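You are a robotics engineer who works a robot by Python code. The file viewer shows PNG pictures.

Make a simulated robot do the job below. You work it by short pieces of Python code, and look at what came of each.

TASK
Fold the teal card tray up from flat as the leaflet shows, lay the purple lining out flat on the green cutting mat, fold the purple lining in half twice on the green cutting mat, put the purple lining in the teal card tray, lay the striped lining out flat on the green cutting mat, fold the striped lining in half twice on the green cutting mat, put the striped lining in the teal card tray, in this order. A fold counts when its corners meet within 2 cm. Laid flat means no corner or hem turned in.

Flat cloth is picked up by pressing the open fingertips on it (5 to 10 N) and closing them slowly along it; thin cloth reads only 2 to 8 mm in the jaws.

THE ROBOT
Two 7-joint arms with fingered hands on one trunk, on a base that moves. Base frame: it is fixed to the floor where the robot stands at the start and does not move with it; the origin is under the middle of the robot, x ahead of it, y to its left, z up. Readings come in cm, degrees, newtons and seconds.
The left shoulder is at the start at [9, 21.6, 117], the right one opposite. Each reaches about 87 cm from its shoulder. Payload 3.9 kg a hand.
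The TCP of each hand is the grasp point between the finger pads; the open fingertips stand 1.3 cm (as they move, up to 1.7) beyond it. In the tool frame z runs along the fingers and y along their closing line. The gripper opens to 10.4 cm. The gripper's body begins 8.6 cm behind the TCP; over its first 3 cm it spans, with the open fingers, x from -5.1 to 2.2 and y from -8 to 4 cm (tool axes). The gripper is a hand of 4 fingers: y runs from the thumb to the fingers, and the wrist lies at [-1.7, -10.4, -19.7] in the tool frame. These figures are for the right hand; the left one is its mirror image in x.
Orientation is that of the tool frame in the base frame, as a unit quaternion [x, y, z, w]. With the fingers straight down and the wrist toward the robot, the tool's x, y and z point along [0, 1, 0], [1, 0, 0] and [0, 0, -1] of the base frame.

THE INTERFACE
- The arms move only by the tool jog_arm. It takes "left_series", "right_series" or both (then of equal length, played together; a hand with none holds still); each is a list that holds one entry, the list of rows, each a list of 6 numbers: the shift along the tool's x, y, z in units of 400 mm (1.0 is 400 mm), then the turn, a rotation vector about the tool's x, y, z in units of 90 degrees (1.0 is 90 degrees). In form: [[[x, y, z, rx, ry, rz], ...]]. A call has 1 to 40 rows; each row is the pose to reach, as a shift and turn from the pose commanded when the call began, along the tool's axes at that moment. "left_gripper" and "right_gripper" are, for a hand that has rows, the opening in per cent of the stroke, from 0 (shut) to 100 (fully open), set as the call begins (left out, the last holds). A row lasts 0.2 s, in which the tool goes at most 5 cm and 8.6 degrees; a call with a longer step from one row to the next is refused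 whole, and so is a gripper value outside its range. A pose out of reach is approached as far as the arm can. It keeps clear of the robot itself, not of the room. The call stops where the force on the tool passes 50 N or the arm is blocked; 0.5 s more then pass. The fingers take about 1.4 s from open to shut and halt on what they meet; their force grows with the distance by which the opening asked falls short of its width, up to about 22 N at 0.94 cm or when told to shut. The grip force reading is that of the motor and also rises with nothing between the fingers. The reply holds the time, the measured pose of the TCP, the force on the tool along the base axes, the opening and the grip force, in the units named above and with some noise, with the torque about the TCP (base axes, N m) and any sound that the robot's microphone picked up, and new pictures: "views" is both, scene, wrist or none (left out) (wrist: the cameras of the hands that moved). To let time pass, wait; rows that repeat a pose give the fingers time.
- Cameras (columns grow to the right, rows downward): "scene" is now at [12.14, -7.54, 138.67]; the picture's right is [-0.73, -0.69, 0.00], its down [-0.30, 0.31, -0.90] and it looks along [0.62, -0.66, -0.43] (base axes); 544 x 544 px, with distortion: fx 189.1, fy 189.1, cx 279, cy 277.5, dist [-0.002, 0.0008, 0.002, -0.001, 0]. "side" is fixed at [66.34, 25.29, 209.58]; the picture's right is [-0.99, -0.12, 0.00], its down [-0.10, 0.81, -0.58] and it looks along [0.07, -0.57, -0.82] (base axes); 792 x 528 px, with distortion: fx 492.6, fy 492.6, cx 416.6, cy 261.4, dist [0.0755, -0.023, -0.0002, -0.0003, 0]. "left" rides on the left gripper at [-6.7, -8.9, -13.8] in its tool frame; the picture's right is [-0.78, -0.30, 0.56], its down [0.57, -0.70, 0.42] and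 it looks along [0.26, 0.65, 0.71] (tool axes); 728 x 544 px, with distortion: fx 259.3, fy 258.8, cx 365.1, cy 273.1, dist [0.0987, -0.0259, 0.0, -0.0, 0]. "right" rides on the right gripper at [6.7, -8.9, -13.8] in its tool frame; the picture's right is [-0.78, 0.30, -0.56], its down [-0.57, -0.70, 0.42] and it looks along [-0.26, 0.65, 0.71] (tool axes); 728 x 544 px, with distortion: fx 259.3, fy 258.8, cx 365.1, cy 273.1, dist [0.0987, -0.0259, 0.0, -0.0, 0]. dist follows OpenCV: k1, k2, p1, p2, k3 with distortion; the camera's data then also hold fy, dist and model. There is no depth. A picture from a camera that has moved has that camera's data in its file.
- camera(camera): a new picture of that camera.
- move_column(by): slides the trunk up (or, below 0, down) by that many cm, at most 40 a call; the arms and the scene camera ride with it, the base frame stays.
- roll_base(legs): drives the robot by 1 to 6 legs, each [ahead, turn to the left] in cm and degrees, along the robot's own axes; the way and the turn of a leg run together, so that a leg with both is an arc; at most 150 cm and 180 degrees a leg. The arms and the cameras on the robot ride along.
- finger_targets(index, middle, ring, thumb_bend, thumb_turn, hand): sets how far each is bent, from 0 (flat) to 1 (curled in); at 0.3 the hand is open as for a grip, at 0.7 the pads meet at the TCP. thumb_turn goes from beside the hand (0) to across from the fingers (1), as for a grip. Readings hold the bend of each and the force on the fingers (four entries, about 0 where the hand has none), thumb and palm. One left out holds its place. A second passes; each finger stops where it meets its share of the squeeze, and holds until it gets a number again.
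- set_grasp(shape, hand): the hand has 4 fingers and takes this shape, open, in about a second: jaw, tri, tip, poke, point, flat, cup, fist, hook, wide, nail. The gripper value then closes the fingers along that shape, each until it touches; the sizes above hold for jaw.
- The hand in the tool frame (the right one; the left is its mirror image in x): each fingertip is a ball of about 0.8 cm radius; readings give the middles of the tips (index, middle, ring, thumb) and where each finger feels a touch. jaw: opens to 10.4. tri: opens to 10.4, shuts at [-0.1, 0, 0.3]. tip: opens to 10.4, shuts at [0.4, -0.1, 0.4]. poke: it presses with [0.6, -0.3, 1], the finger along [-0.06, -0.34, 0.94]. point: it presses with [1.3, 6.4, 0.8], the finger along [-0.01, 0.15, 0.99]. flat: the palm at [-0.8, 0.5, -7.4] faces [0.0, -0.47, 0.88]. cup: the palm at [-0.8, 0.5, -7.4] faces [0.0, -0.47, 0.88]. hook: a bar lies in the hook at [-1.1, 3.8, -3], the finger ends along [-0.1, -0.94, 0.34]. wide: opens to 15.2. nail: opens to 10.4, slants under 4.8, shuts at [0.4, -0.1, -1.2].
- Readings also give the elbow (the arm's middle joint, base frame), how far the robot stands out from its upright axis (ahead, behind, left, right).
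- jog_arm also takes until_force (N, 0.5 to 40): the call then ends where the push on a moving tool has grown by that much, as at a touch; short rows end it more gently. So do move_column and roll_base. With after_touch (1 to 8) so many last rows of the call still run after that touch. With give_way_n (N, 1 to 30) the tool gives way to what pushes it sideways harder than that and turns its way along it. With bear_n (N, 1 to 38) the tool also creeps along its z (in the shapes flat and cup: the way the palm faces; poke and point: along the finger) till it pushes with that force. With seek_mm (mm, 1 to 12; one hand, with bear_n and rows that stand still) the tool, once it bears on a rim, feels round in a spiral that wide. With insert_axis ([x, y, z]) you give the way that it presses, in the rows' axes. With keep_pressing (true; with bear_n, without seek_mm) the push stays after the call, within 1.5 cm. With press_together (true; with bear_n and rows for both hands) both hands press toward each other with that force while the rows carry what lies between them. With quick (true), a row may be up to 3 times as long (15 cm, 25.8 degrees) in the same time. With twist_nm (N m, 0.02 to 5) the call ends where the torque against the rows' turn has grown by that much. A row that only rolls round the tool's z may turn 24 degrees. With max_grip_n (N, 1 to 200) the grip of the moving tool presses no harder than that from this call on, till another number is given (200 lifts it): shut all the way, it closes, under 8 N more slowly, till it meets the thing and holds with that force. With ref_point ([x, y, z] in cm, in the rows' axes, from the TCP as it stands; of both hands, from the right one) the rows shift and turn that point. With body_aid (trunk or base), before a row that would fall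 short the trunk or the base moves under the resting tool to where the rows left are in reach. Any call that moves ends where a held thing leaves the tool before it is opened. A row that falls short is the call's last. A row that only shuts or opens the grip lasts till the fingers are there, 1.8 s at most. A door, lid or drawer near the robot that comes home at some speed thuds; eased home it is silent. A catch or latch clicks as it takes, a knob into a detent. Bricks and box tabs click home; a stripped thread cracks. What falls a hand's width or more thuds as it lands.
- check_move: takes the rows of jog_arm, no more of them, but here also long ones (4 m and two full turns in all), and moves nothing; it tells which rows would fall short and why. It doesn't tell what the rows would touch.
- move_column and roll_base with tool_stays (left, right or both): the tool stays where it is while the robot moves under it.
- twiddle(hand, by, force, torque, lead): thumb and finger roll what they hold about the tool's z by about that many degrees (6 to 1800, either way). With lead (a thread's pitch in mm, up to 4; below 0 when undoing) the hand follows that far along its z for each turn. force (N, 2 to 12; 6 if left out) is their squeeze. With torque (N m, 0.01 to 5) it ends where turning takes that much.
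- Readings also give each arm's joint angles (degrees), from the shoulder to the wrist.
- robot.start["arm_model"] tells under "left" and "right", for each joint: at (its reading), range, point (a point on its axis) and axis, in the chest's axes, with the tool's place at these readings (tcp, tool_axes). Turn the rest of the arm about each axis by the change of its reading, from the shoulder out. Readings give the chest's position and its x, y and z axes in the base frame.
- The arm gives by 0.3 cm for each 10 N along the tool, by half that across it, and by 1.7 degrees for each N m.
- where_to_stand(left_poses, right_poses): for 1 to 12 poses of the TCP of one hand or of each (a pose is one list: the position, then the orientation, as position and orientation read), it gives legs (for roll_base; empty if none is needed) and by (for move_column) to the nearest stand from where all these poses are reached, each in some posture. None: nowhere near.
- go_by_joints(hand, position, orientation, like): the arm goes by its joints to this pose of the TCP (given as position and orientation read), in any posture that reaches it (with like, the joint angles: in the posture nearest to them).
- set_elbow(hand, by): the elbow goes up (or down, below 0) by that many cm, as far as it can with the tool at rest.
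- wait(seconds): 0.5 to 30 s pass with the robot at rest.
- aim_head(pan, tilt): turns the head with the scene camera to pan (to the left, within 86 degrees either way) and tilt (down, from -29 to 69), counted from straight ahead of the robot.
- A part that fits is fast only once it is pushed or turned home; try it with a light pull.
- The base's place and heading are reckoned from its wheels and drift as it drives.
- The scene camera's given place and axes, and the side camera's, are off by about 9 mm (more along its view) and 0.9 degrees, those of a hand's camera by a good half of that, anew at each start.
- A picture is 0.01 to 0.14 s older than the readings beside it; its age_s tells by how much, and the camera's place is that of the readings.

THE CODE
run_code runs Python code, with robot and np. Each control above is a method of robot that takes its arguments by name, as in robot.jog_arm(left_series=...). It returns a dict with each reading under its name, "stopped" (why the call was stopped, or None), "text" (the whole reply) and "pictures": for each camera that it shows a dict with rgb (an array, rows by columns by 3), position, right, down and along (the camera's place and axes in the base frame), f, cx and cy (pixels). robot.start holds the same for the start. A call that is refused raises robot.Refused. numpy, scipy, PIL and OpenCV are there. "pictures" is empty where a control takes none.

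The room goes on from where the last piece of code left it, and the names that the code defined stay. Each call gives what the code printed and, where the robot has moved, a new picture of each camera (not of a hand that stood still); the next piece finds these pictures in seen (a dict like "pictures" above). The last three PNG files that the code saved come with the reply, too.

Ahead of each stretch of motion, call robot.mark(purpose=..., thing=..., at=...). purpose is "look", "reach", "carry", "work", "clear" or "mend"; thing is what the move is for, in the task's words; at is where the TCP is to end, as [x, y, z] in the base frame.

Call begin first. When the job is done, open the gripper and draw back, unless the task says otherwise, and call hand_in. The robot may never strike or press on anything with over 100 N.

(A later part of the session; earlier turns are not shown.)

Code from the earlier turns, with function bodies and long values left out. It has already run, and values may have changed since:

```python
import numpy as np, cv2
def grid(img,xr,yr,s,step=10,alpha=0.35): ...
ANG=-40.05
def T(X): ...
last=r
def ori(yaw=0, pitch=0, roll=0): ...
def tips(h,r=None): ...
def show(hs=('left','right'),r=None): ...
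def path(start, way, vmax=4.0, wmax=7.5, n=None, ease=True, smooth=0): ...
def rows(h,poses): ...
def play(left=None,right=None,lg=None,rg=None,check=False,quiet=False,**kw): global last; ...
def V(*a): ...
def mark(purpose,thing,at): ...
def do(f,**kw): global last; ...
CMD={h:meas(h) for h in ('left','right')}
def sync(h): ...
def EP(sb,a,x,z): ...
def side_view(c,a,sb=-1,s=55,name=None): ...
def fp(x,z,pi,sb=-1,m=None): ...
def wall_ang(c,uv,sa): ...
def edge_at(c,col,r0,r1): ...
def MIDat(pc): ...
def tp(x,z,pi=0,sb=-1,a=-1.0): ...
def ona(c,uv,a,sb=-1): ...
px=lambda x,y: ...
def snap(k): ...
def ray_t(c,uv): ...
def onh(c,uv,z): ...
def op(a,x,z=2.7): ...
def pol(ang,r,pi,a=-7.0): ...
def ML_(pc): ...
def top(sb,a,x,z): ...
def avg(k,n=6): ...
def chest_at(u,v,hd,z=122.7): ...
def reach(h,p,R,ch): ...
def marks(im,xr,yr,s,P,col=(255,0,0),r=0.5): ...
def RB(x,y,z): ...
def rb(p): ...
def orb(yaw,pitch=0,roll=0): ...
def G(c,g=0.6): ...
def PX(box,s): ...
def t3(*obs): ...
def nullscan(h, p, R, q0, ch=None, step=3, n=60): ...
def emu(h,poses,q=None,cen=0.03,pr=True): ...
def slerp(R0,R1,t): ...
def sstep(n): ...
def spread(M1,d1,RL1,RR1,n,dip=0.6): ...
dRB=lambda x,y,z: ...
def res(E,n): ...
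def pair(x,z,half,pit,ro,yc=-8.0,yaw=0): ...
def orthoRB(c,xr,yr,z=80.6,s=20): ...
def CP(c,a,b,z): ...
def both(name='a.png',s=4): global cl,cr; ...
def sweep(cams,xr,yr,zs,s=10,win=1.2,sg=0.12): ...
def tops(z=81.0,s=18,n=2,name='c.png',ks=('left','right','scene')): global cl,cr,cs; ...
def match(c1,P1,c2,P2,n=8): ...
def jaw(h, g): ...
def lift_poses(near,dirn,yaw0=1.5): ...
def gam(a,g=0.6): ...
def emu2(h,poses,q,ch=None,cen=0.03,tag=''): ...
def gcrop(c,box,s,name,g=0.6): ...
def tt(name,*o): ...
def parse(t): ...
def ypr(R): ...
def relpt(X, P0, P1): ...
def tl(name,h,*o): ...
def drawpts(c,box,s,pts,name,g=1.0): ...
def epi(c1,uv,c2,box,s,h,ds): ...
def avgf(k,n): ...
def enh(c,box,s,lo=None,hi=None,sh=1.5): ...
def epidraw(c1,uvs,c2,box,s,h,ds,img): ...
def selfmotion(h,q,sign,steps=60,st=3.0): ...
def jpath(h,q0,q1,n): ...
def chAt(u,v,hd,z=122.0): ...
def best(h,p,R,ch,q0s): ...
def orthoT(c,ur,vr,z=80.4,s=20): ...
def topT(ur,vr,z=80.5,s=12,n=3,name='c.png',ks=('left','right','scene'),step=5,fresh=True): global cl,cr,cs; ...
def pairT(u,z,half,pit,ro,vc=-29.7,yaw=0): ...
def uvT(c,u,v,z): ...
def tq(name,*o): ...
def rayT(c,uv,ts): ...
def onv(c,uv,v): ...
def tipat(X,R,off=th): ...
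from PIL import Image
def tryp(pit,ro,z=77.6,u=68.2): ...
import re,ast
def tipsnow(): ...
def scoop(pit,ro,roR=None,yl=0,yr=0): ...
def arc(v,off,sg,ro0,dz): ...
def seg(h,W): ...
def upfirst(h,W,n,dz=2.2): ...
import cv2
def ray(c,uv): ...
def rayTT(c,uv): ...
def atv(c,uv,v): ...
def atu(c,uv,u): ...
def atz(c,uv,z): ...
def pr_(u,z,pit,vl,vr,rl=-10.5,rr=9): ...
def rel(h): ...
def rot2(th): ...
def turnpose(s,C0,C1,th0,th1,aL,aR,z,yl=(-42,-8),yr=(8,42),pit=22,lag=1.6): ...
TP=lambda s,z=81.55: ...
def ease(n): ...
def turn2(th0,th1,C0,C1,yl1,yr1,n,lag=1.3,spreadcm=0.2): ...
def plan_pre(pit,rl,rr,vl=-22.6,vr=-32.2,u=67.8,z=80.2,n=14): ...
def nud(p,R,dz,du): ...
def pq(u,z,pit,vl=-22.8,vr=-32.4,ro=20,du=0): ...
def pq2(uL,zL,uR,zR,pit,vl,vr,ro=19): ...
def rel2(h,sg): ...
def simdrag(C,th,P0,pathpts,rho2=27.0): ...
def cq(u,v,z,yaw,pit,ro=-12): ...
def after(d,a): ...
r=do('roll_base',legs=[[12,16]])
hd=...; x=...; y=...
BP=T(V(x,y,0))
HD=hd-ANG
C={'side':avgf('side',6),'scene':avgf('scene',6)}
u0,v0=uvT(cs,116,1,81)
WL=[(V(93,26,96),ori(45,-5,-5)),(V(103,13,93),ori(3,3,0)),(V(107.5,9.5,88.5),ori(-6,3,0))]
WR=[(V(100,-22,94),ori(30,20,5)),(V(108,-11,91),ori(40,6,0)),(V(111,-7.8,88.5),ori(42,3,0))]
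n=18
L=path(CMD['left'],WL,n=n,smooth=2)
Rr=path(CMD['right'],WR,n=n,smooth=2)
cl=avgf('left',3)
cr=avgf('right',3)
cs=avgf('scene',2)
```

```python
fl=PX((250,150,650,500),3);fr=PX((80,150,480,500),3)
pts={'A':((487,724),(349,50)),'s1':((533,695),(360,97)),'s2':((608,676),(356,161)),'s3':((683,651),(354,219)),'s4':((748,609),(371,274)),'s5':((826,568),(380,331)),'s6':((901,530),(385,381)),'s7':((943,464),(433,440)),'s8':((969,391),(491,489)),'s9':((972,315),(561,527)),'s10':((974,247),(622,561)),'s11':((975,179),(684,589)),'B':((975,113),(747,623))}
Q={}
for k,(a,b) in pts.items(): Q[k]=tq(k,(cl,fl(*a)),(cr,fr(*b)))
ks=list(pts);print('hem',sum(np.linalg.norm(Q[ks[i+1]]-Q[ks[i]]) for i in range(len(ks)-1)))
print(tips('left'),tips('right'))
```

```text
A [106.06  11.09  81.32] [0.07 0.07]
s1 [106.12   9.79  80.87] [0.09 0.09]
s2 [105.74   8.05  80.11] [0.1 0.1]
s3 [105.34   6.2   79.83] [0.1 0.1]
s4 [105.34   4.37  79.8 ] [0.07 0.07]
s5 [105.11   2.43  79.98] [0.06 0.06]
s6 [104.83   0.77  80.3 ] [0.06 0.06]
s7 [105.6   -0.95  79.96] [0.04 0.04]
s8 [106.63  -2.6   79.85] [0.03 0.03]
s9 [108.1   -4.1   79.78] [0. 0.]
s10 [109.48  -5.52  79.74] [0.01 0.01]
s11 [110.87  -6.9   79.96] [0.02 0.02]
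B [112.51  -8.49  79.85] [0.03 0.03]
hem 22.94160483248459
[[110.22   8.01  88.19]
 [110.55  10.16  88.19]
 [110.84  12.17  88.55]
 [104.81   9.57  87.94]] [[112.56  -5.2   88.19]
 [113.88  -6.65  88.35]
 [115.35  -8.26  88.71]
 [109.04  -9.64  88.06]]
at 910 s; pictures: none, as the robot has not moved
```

```python
ur,vr,s=(103,122),(-10,14),20
zs=np.arange(79.4,84.5,0.1);cost=[]
def feat(im):
    im=im.astype(np.float32)+1
    return cv2.GaussianBlur(im[...,2]/im[...,0],(0,0),1.5)
for z in zs:
    a=feat(orthoT(cl,ur,vr,z,s));b=feat(orthoT(cr,ur,vr,z,s))
    G=lambda x:cv2.GaussianBlur(x,(0,0),11)
    a=a-G(a);b=b-G(b)
    cost.append(G(a*b)/np.sqrt(G(a*a)*G(b*b)+1e-7))
cost=np.array(cost);Z=zs[cost.argmax(0)];cf=cost.max(0)
np.set_printoptions(linewidth=220)
print('    v',' '.join('%4d'%v for v in range(12,-10,-1)))
for u in range(120,104,-1):
    print(u,' ',' '.join(('%4.1f'%(Z[int((ur[1]-u)*s),int((vr[1]-v)*s)]-79.8) if cf[int((ur[1]-u)*s),int((vr[1]-v)*s)]>0.75 else '   .') for v in range(12,-10,-1)))
```

```text
v   12   11   10    9    8    7    6    5    4    3    2    1    0   -1   -2   -3   -4   -5   -6   -7   -8   -9
120      .    .    .  4.1  4.1    .    .    .    .    .    .    .  0.8  0.3    .    .    .  0.1    .    .    .    .
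119      .    .    .  4.1  3.9    .    .    .    .    .    .    .  0.6  0.4    .    .    .  0.1    .    .    .    .
118      .    .    .    .    .    .    .    .    .    .    .  2.9    .    .    .    .    .    .    .    .    .    .
117      .    .    .    .    .    .    .    .    .    .    .    .    .    .    .    .    .    .    .    .    .    .
116      .    .    .    .    .  3.9    .    .    .    .    .    .    .  2.0    .    .  1.3    .    .    .    .    .
115      .    .    .    .    .    .    .    .    .    .    .    .  2.1  1.8  1.5  1.3  1.1  0.9  0.6  0.4    .    .
114      .    .    .    .    .    .    .    .    .    .    .    .    .  0.8  0.6  1.0  1.0  0.8  0.5  0.4  0.3    .
113      .    .    .    .  2.9    .    .    .  1.4  1.5    .    .  0.6  0.5  0.5  0.5  0.9  0.7  0.5  0.4  0.3  0.3
112      .    .    .    .    .    .    .    .  1.2  1.1  4.6    .  0.5  0.4  0.4  0.4  0.4  0.5  0.4  0.4  0.4  0.3
111      .  2.0  1.3  1.1  0.5    .    .    .  1.0  0.8  4.3    .    .  0.3  0.3  0.3  0.3  0.3  0.4  0.4  0.3  0.2
110      .  2.0  1.4  1.2  0.3    .    .    .  0.9  0.7  3.9    .  0.6  0.4  0.3  0.3  0.3  0.2  0.2  0.3  0.3    .
109      .  2.0  1.5  1.4  0.4  0.3    .    .  0.9  0.7  3.5    .    .  0.4  0.3  0.2  0.2  0.2  0.1    .    .    .
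108      .    .  1.5  1.4  0.5  0.3  0.2  0.3  0.4  0.5    .    .  2.6  0.4  0.3  0.2  0.2  0.1    .    .    .    .
107      .  1.6  1.4  1.3  0.5  0.2  0.1  0.1  0.2  2.6  2.5    .    .  0.5  0.2  0.2  0.1    .    .    .    .    .
106      .  1.4  1.3    .  0.4  0.2  0.1  0.1  0.1  2.7    .    .    .  0.4  0.2  0.1    .    .    .    .    .    .
105      .    .    .    .  0.4  0.2  0.1  2.9  2.8  2.8    .    .    .  0.3  0.1    .    .    .    .    .    .    .
at 910 s; pictures: none, as the robot has not moved
```

```python
RL=ori(-3,0.5,0);RR=ori(46,0.5,0)
tA=V(106.55,9.3,0);tB=V(111.45,-6.6,0)
pA=tA+RL@V(0,3.1,0);pB=tB+RR@V(0,3.1,0)
pA[2]=81.9;pB[2]=81.7
print(pA,pB)
L=path(CMD['left'],[(pA+V(0,0,3),RL),(pA,RL)],n=8,smooth=1);Rr=path(CMD['right'],[(pB+V(0,0,3),RR),(pB,RR)],n=8,smooth=1)
emu2('left',L,last['left_joint angles']);emu2('right',Rr,last['right_joint angles'])
mark('reach','striped lining',pA)
play(left=L,right=Rr,lg=42,rg=42)
print(tips('left'),tips('right'))
if not last['stopped']:
    play(left=[CMD['left']]*5,right=[CMD['right']]*5,bear_n=6)
    print(tips('left'),tips('right'))
cl=avgf('left',2);cr=avgf('right',2)
gcrop(cl,(250,180,600,480),3,'a.png',0.8)
gcrop(cr,(130,180,480,480),3,'b.png',0.8)
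```

```text
[109.65   9.14  81.9 ] [113.6   -4.37  81.7 ]
 left end [ 64.  26. -77.  50.  59. -34.  31.] maxstep 4 err 0.0 margin 48 elb [ 66.  15. 112.]
 right end [ 61.   4. -34.  27.  45. -42.  -9.] maxstep 8 err 0.0 margin 25 elb [ 77. -28. 111.]
t 912.6 stopped None ["left joints allow a turn about the tool's z of: [10.0, -50.0]", "right joints allow a turn about the tool's z of: [50.0, 0.0]", 'stops so far: 3, the hardest at 71 N']
  left p [109.53   9.14  81.96] ypr [-18.7   0.4  -0.4] F [-1.  -0.2  1.1] open 4.29 grip 0.1 ff [0.1, 0.0, 0.0, 0.0, 0.0, 0.0] elb [ 66.  16. 113.] q [ 64  27 -79  51  60 -33  32]
  right p [113.57  -4.21  81.74] ypr [30.5  0.4  0.2] F [ 0.1 -0.3  0.6] open 4.36 grip 0.2 ff [0.0, 0.0, 0.0, 0.1, 0.1, 0.0] elb [ 77. -28. 111.] q [ 62   4 -33  26  44 -42  -9]
[[112.41   8.05  81.66]
 [112.5   10.07  81.5 ]
 [112.76  12.2   81.99]
 [106.45   9.21  81.62]] [[114.98  -1.39  81.3 ]
 [116.41  -2.85  81.36]
 [117.96  -4.23  81.78]
 [111.36  -6.41  81.44]]
t 914.2 stopped None ["left joints allow a turn about the tool's z of: [0.0, -50.0]", "right joints allow a turn about the tool's z of: [40.0, 0.0]", 'stops so far: 3, the hardest at 71 N']
  left p [109.64   9.13  81.44] ypr [-18.6   0.7  -0.2] F [-0.6  0.3  5. ] open 4.35 grip 0.0 ff [0.1, 0.0, 0.0, 0.0, 0.4, 0.1] elb [ 66.  15. 113.] q [ 64  25 -79  48  61 -32  31]
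  right p [113.6   -4.39  81.37] ypr [30.4  0.5  0.1] F [ 0.4 -0.7  6. ] open 4.33 grip 0.1 ff [0.1, 0.0, 0.0, 0.0, 0.1, 0.1] elb [ 77. -27. 112.] q [ 65   2 -35  19  50 -39 -13]
[[112.52   8.04  81.15]
 [112.61  10.06  81.  ]
 [112.85  12.19  81.5 ]
 [106.56   9.33  81.08]] [[115.01  -1.58  80.93]
 [116.43  -3.04  80.99]
 [117.98  -4.42  81.42]
 [111.52  -6.59  81.05]]
at 914 s; pictures: scene, right, left, side, a.png, b.png
```

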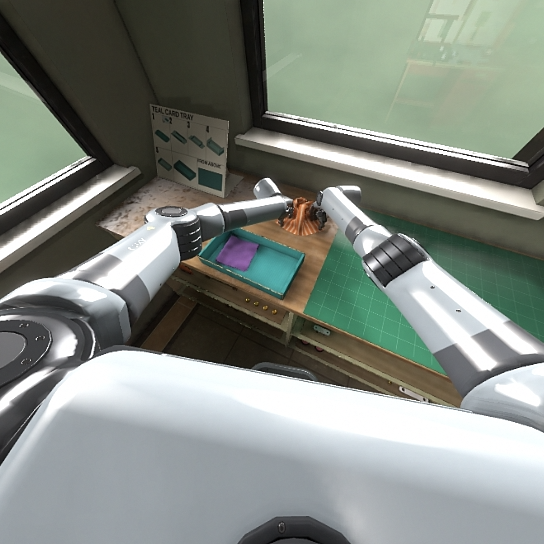

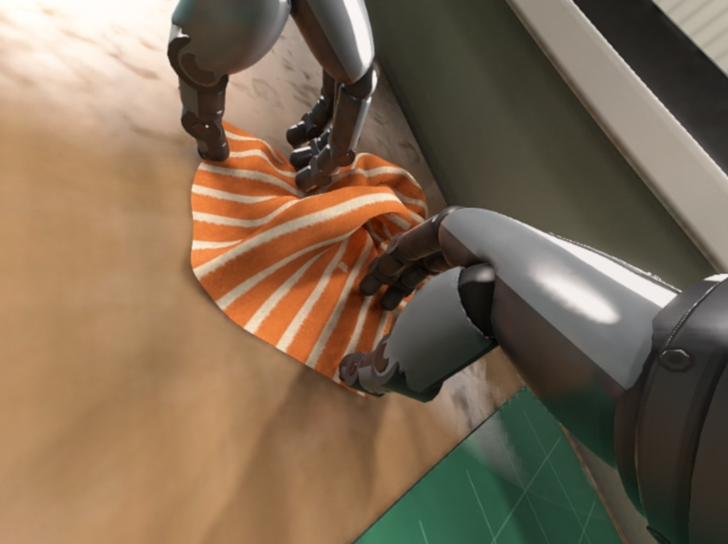

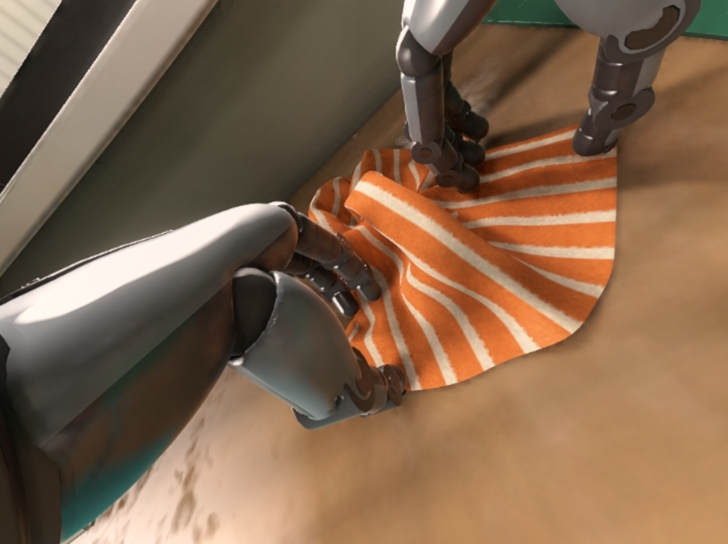

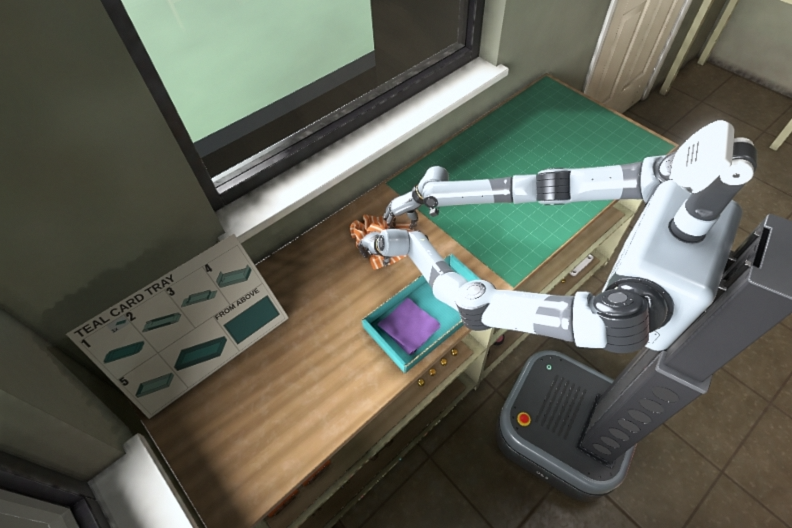

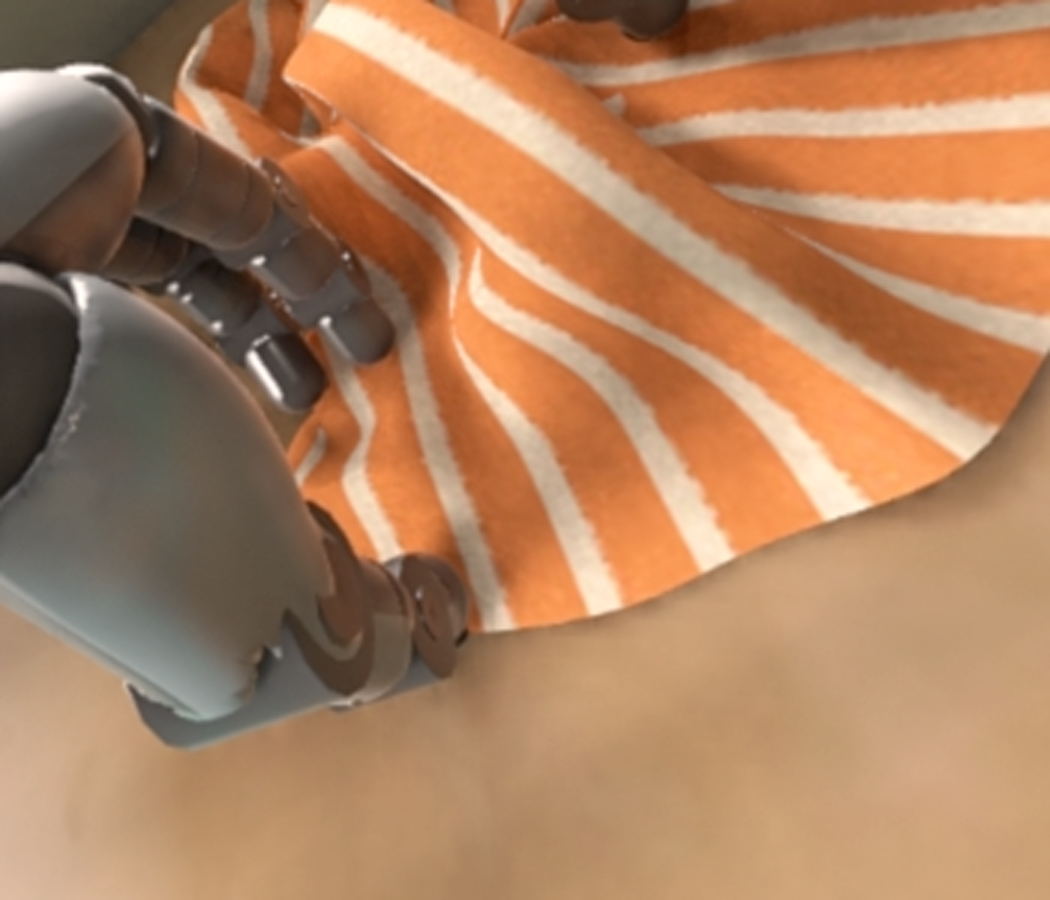

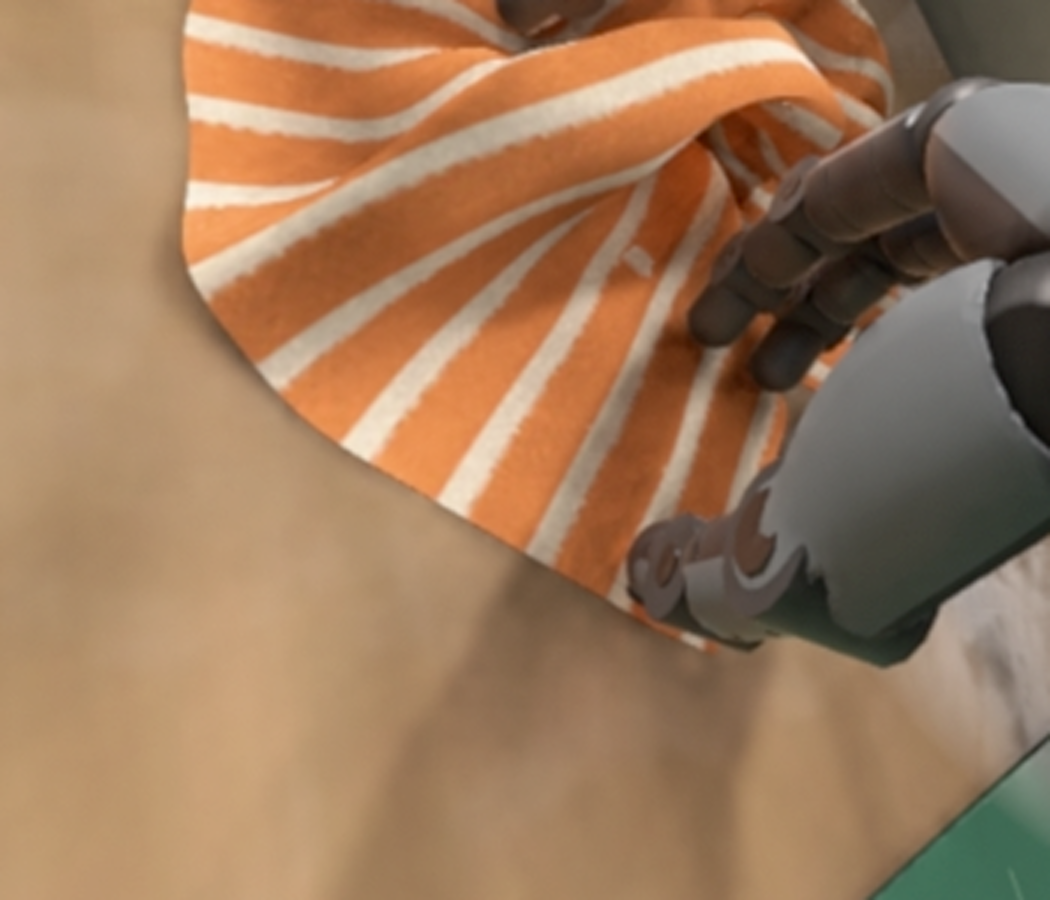

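```python
mark('work','striped lining',CMD['left'][0])
play(left=[CMD['left']]*12,right=[CMD['right']]*12,lg=0,rg=0,bear_n=6,max_grip_n=7.5)
print(tips('left'),tips('right'))
cl=avgf('left',2);cr=avgf('right',2)
gcrop(cl,(280,120,680,440),3,'a.png',0.8)
gcrop(cr,(100,100,500,420),3,'b.png',0.8)
```

```text
t 917.0 stopped None ["left joints allow a turn about the tool's z of: [0.0, -50.0]", "right joints allow a turn about the tool's z of: [40.0, 0.0]", 'stops so far: 3, the hardest at 71 N']
  left p [109.52   9.02  81.46] ypr [-18.6   0.5  -0.2] F [-2.1  0.9  6.2] open 0.0 grip 7.5 ff [0.0, 0.0, 0.0, 0.1, 3.4, 0.1] elb [ 66.  15. 113.] q [ 64  25 -79  48  61 -33  31]
  right p [113.61  -4.28  81.45] ypr [30.5  0.6  0.1] F [0.6 0.8 4.5] open 0.01 grip 7.2 ff [0.0, 0.0, 0.1, 0.0, 0.0, 0.1] elb [ 77. -27. 112.] q [ 65   2 -34  20  48 -39 -12]
[[109.83   8.32  81.08]
 [109.65  10.09  81.02]
 [109.79  11.88  81.35]
 [108.29   9.19  81.09]] [[113.33  -3.49  80.93]
 [114.68  -4.73  80.94]
 [115.64  -6.3   81.41]
 [112.95  -5.02  81.03]]
at 917 s; pictures: scene, right, left, side, a.png, b.png
```

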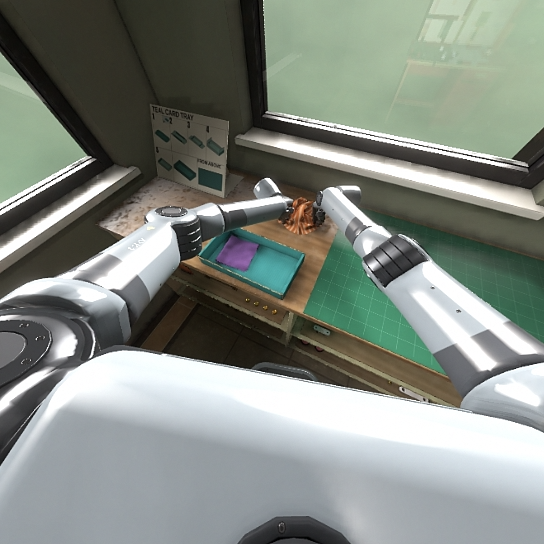

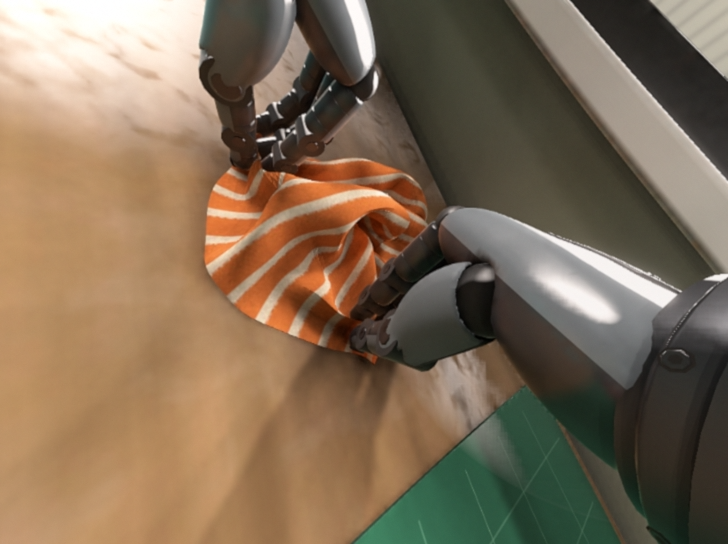

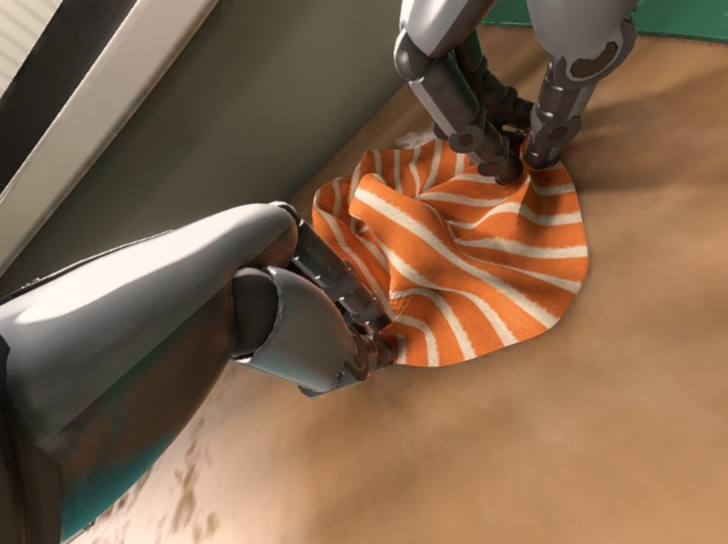

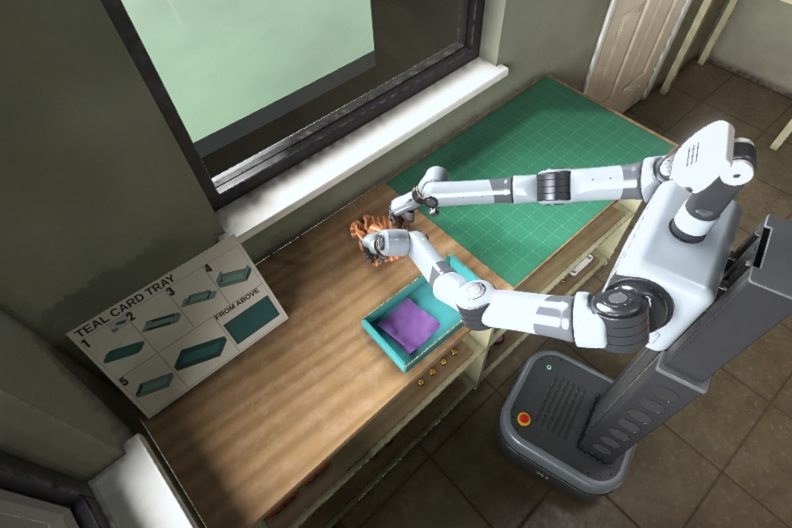

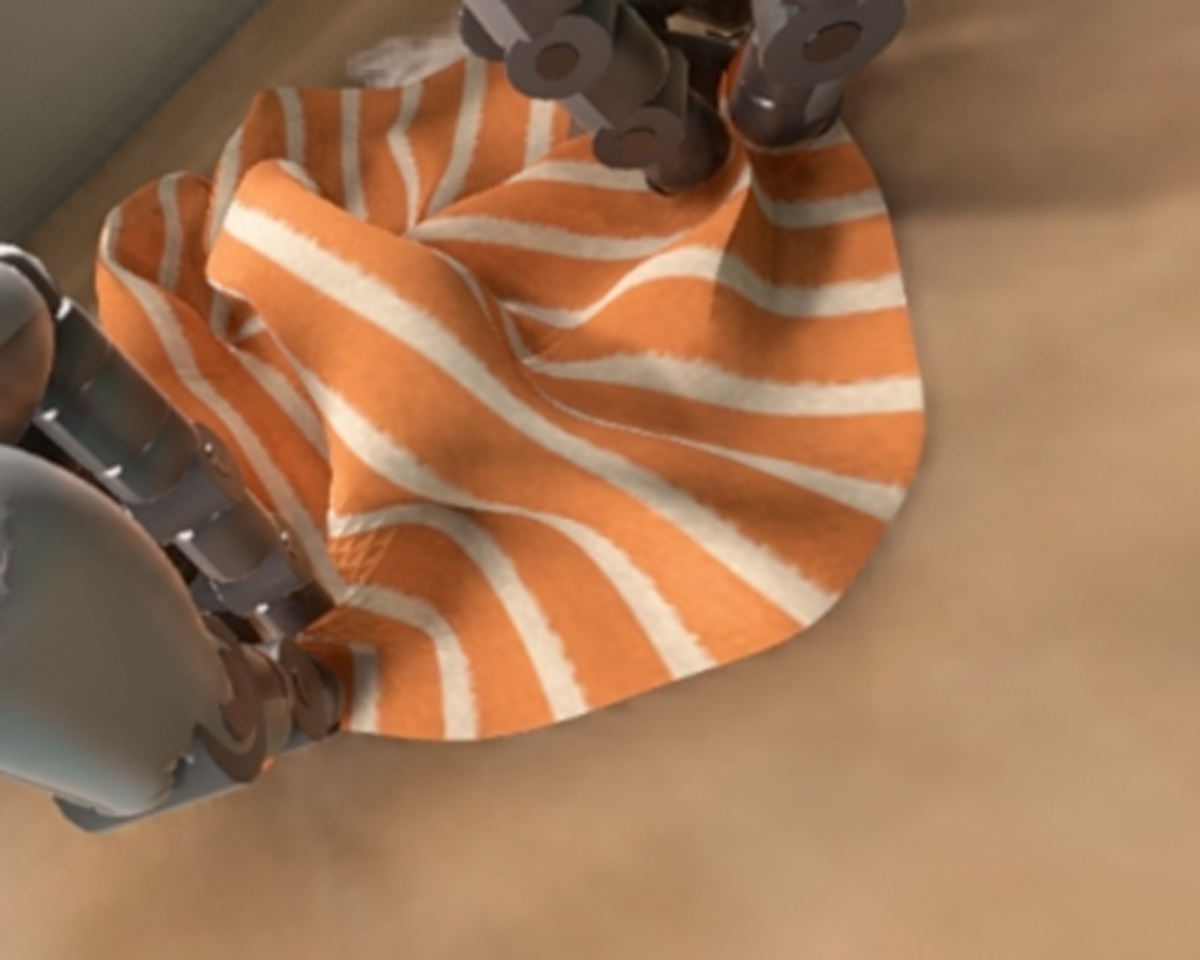

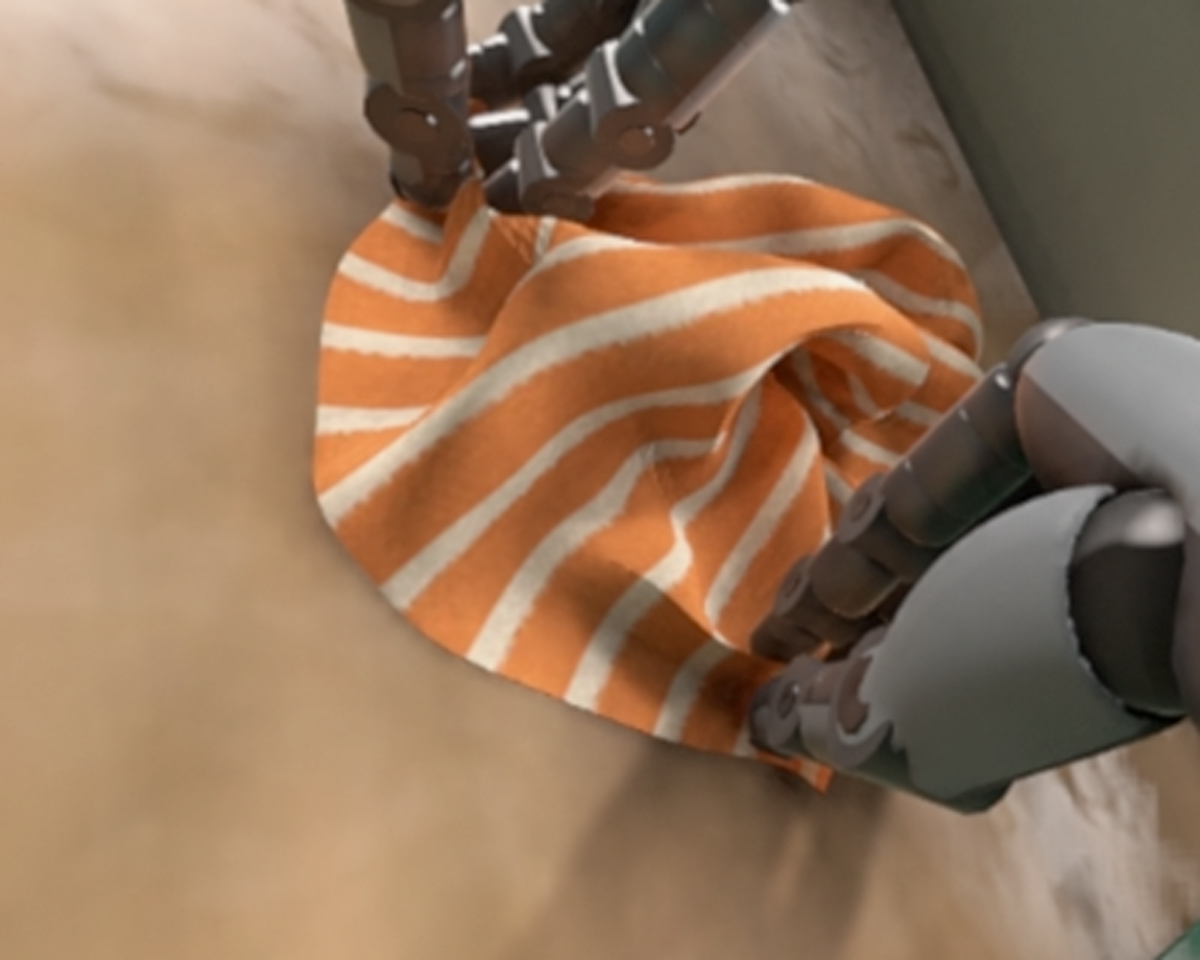

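```python
def pairH(c,z,half,pit,ro,hd,toe=0):
    e=V(-np.sin(np.radians(hd)),np.cos(np.radians(hd)),0)
    M=V(c[0],c[1],z)
    return (M+e*half,ori(hd-toe,pit,-ro)),(M-e*half,ori(hd+toe,pit,ro))
pl,Rl=CMD['left'];pr,Rr_=CMD['right']
w1=pairH((111.3,1.0),90,7.6,5,4,17,14)
w2=pairH((111,-3),99,8.3,13,10,15.5,6)
w3=pairH((111,-6.5),108,8.7,20,15,15.5,0)
L=path(CMD['left'],[(pl+V(0,0,2.5),Rl),w1[0],w2[0],w3[0]],n=20,smooth=2);Rr=path(CMD['right'],[(pr+V(0,0,2.5),Rr_),w1[1],w2[1],w3[1]],n=20,smooth=2)
print([round(np.linalg.norm(a[0]-b[0]),1) for a,b in zip(L,Rr)])
emu2('left',L,last['left_joint angles']);emu2('right',Rr,last['right_joint angles'])
c=robot.check_move(left_series=rows('left',L),right_series=rows('right',Rr));print(c['text'][:200])
if c['text'].startswith('every row'):
    mark('carry','striped lining',w3[0][0])
    play(left=L,right=Rr,max_grip_n=8)
    cl=avgf('left',2);cr=avgf('right',2);cs=avgf('scene',3)
    u0,v0=uvT(cs,111,-6,96);gcrop(cs,(int(u0)-70,int(v0)-70,int(u0)+70,int(v0)+60),7,'b.png',0.8)
```

```text
[np.float64(13.9), np.float64(14.0), np.float64(14.1), np.float64(14.3), np.float64(14.5), np.float64(14.7), np.float64(14.9), np.float64(15.1), np.float64(15.3), np.float64(15.5), np.float64(15.8), np.float64(16.0), np.float64(16.3), np.float64(16.5), np.float64(16.7), np.float64(16.9), np.float64(17.0), np.float64(17.2), np.float64(17.3), np.float64(17.4)]
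 left end [ 62.  43. -59.  94.  27. -55.  76.] maxstep 4 err 0.0 margin 48 elb [ 62.  22. 116.]
 right end [ 39.  27. -18.  96.  22. -65.  37.] maxstep 7 err 0.0 margin 24 elb [ 75. -44. 105.]
every row is in reach
left fingertips at the last pose, as now bent (base frame): [[84.4, -69.4, 107.6], [85.1, -67.8, 107.1], [85.9, -66.2, 106.9], [83.5, -68.1, 106.8]]
right fingertips at the last 
t 921.4 stopped None ["left joints allow a turn about the tool's z of: [40.0, -110.0]", "right joints allow a turn about the tool's z of: [130.0, -110.0]", 'stops so far: 3, the hardest at 71 N']
  left p [108.65   1.91 107.71] ypr [ -0.1  20.  -14.7] F [-0.1  0.4 -0.2] open 0.0 grip 7.8 ff [0.0, 0.0, 0.0, 0.0, 0.0, 0.0] elb [ 62.  23. 117.] q [ 64  45 -63  95  27 -54  79]
  right p [113.23 -14.88 107.81] ypr [ 0.3 19.9 14.6] F [-0.5 -0.7 -0.1] open 0.01 grip 7.7 ff [0.1, 0.1, 0.0, 0.1, 0.1, 0.1] elb [ 75. -41. 103.] q [ 38  21 -14  96  19 -67  32]
at 923 s; pictures: scene, right, left, side, b.png
```

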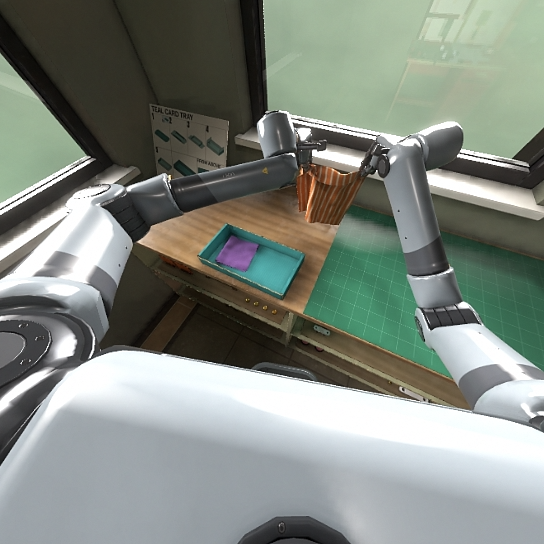

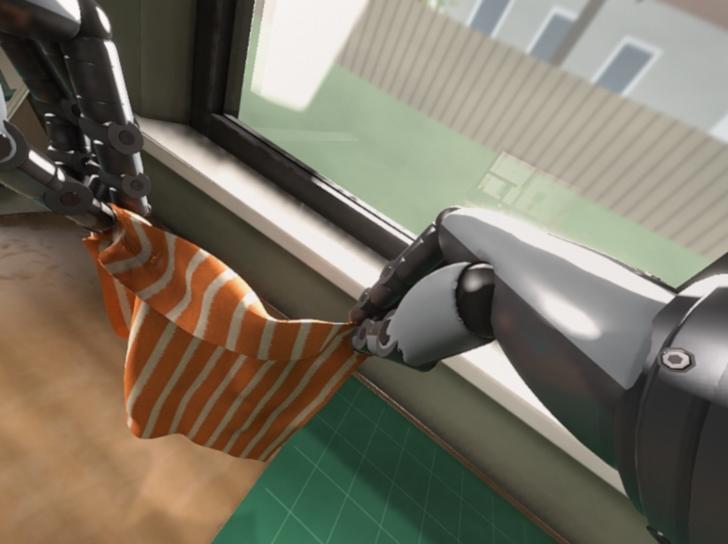

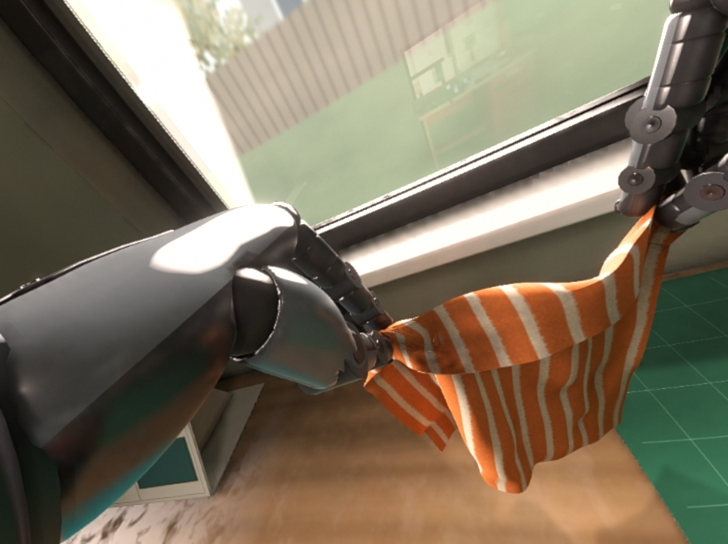

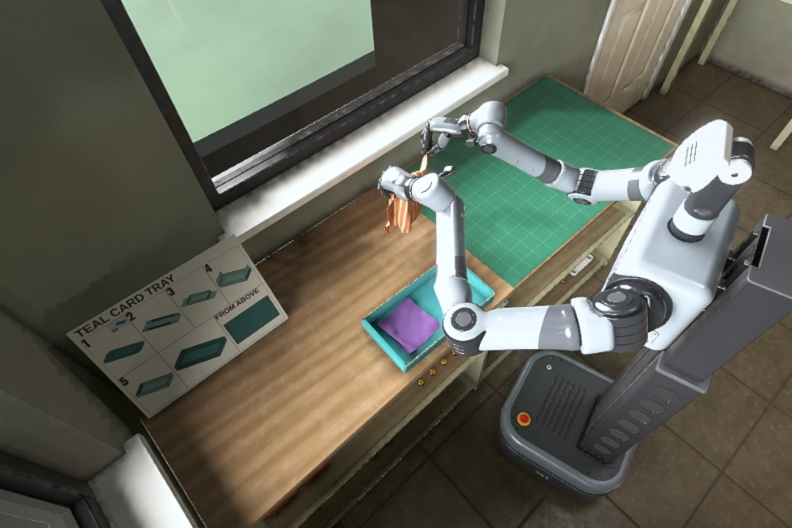

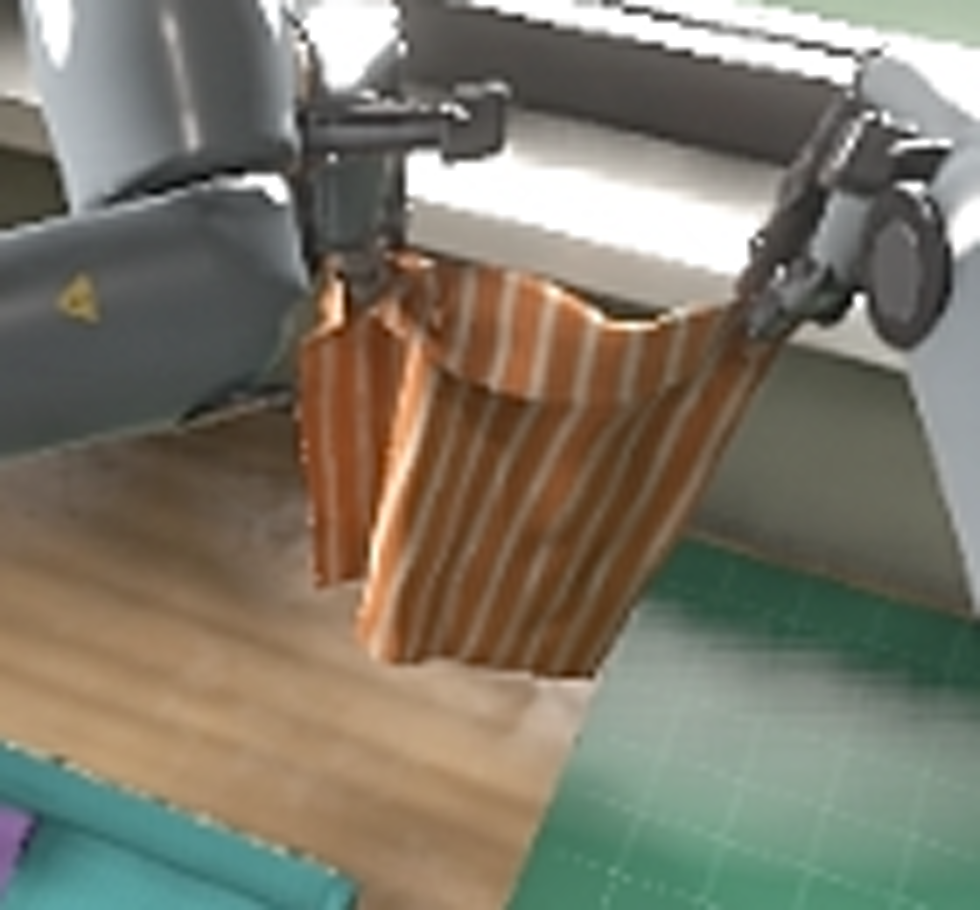

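```python
cl=avgf('left',4);cr=avgf('right',4);cd=avgf('side',6)
gcrop(cl,(330,180,710,520),3.2,'a.png',0.7)
gcrop(cr,(50,170,410,490),3.2,'b.png',0.7)
gcrop(cd,(365,110,465,250),7,'c.png',0.7)
```

```text
at 923 s; pictures: a.png, b.png, c.png
```

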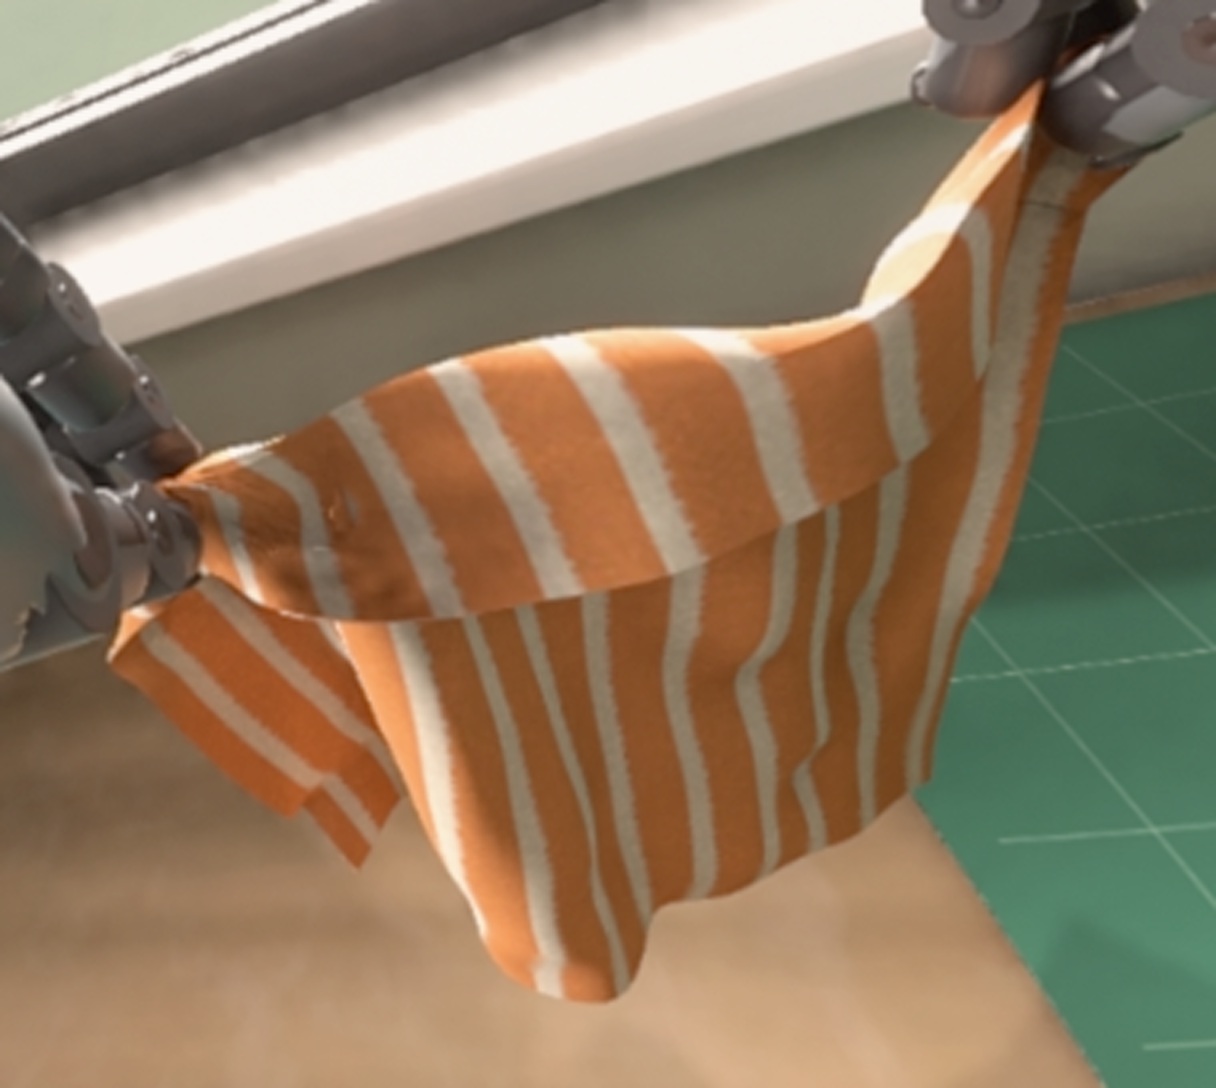

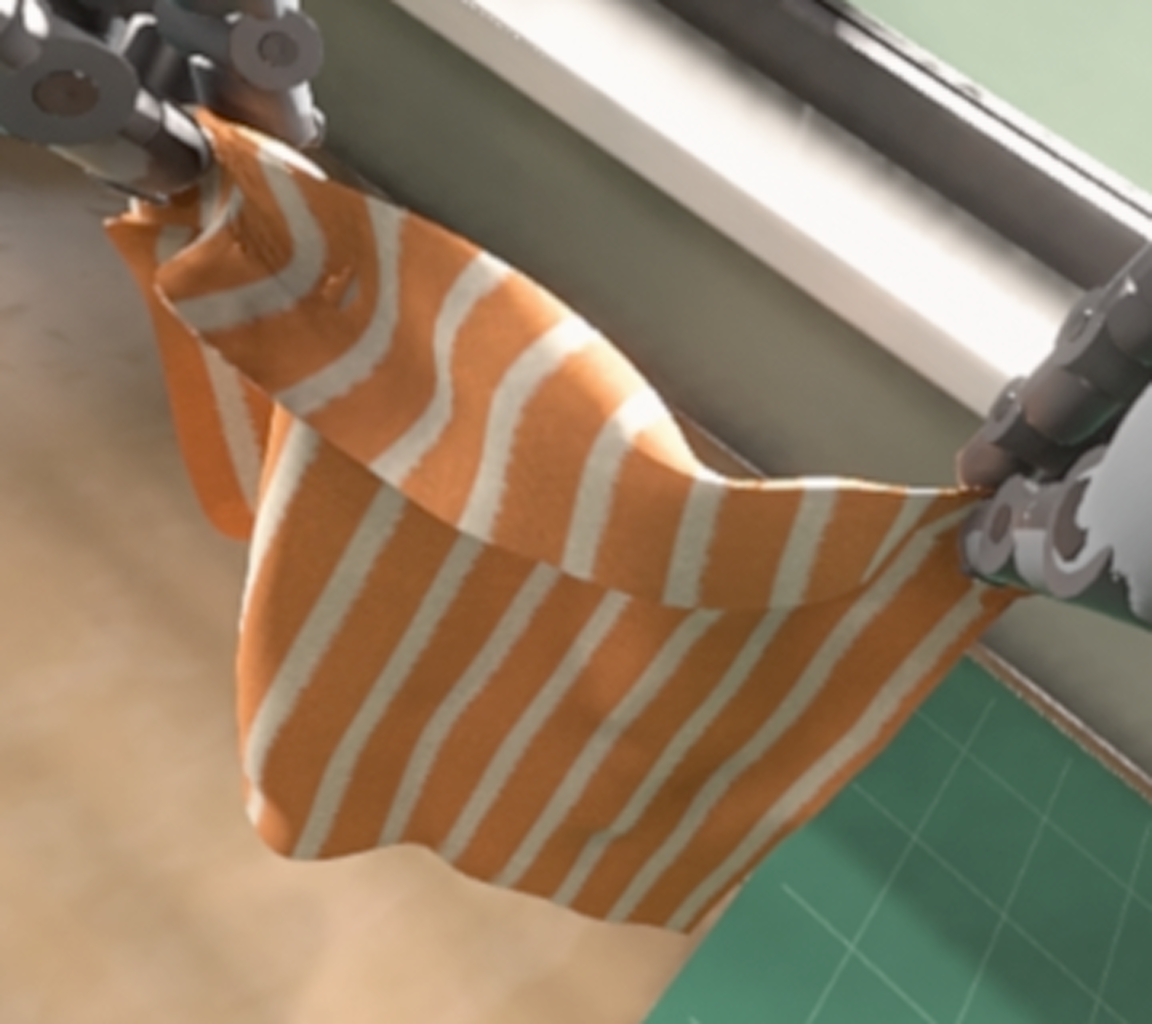

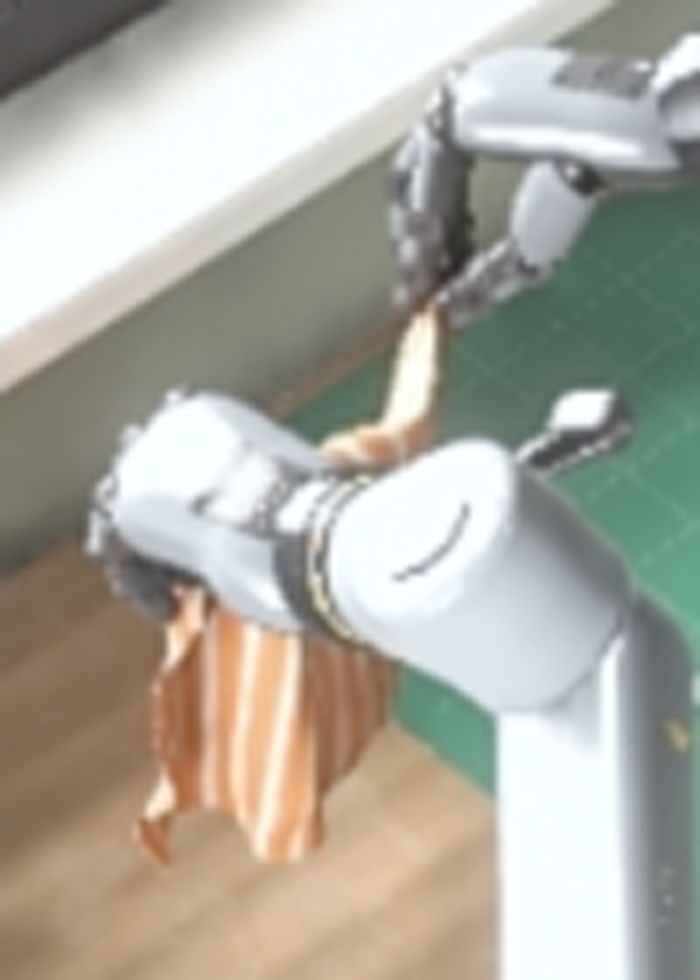

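```python
fl=PX((330,180,710,520),3.2);fr=PX((50,170,410,490),3.2);fd=PX((365,110,465,250),7)
tq('C right-bottom',(cl,fl(930,780)),(cr,fr(690,935)))
tq('D left-bottom',(cl,fl(360,868)),(cd,fd(167,866)))
tq('flute bottom',(cl,fl(548,990)),(cr,fr(255,818)))
tq('flute bottom2',(cl,fl(620,990)),(cr,fr(308,858)))
tq('hem s5',(cl,fl(690,568)),(cr,fr(573,570)))
tq('hem s3',(cl,fl(447,617)),(cr,fr(290,408)))
tq('hem s4',(cl,fl(563,597)),(cr,fr(388,478)))
tq('A',(cl,fl(108,658)),(cr,fr(104,222)))
print(tips('left'),tips('right'))
```

```text
C right-bottom [113.82 -13.42  83.37] [0.09 0.09]
D left-bottom [110.37   2.9   88.91] [0.28 0.28]
flute bottom [108.28  -1.23  85.26] [0. 0.]
flute bottom2 [108.49  -3.08  84.71] [0.08 0.08]
hem s5 [110.27  -7.36 100.5 ] [0.19 0.19]
hem s3 [107.57  -2.8  103.81] [0.02 0.02]
hem s4 [107.98  -4.76 103.25] [0.02 0.02]
A [108.76   4.68 102.77] [0.04 0.04]
[[109.23   1.28 107.63]
 [108.7    2.89 107.08]
 [108.3    4.67 106.98]
 [107.63   1.66 106.92]] [[113.45 -13.99 107.75]
 [114.11 -15.59 107.23]
 [114.19 -17.48 107.08]
 [112.45 -15.04 107.09]]
at 923 s; pictures: none, as the robot has not moved
```

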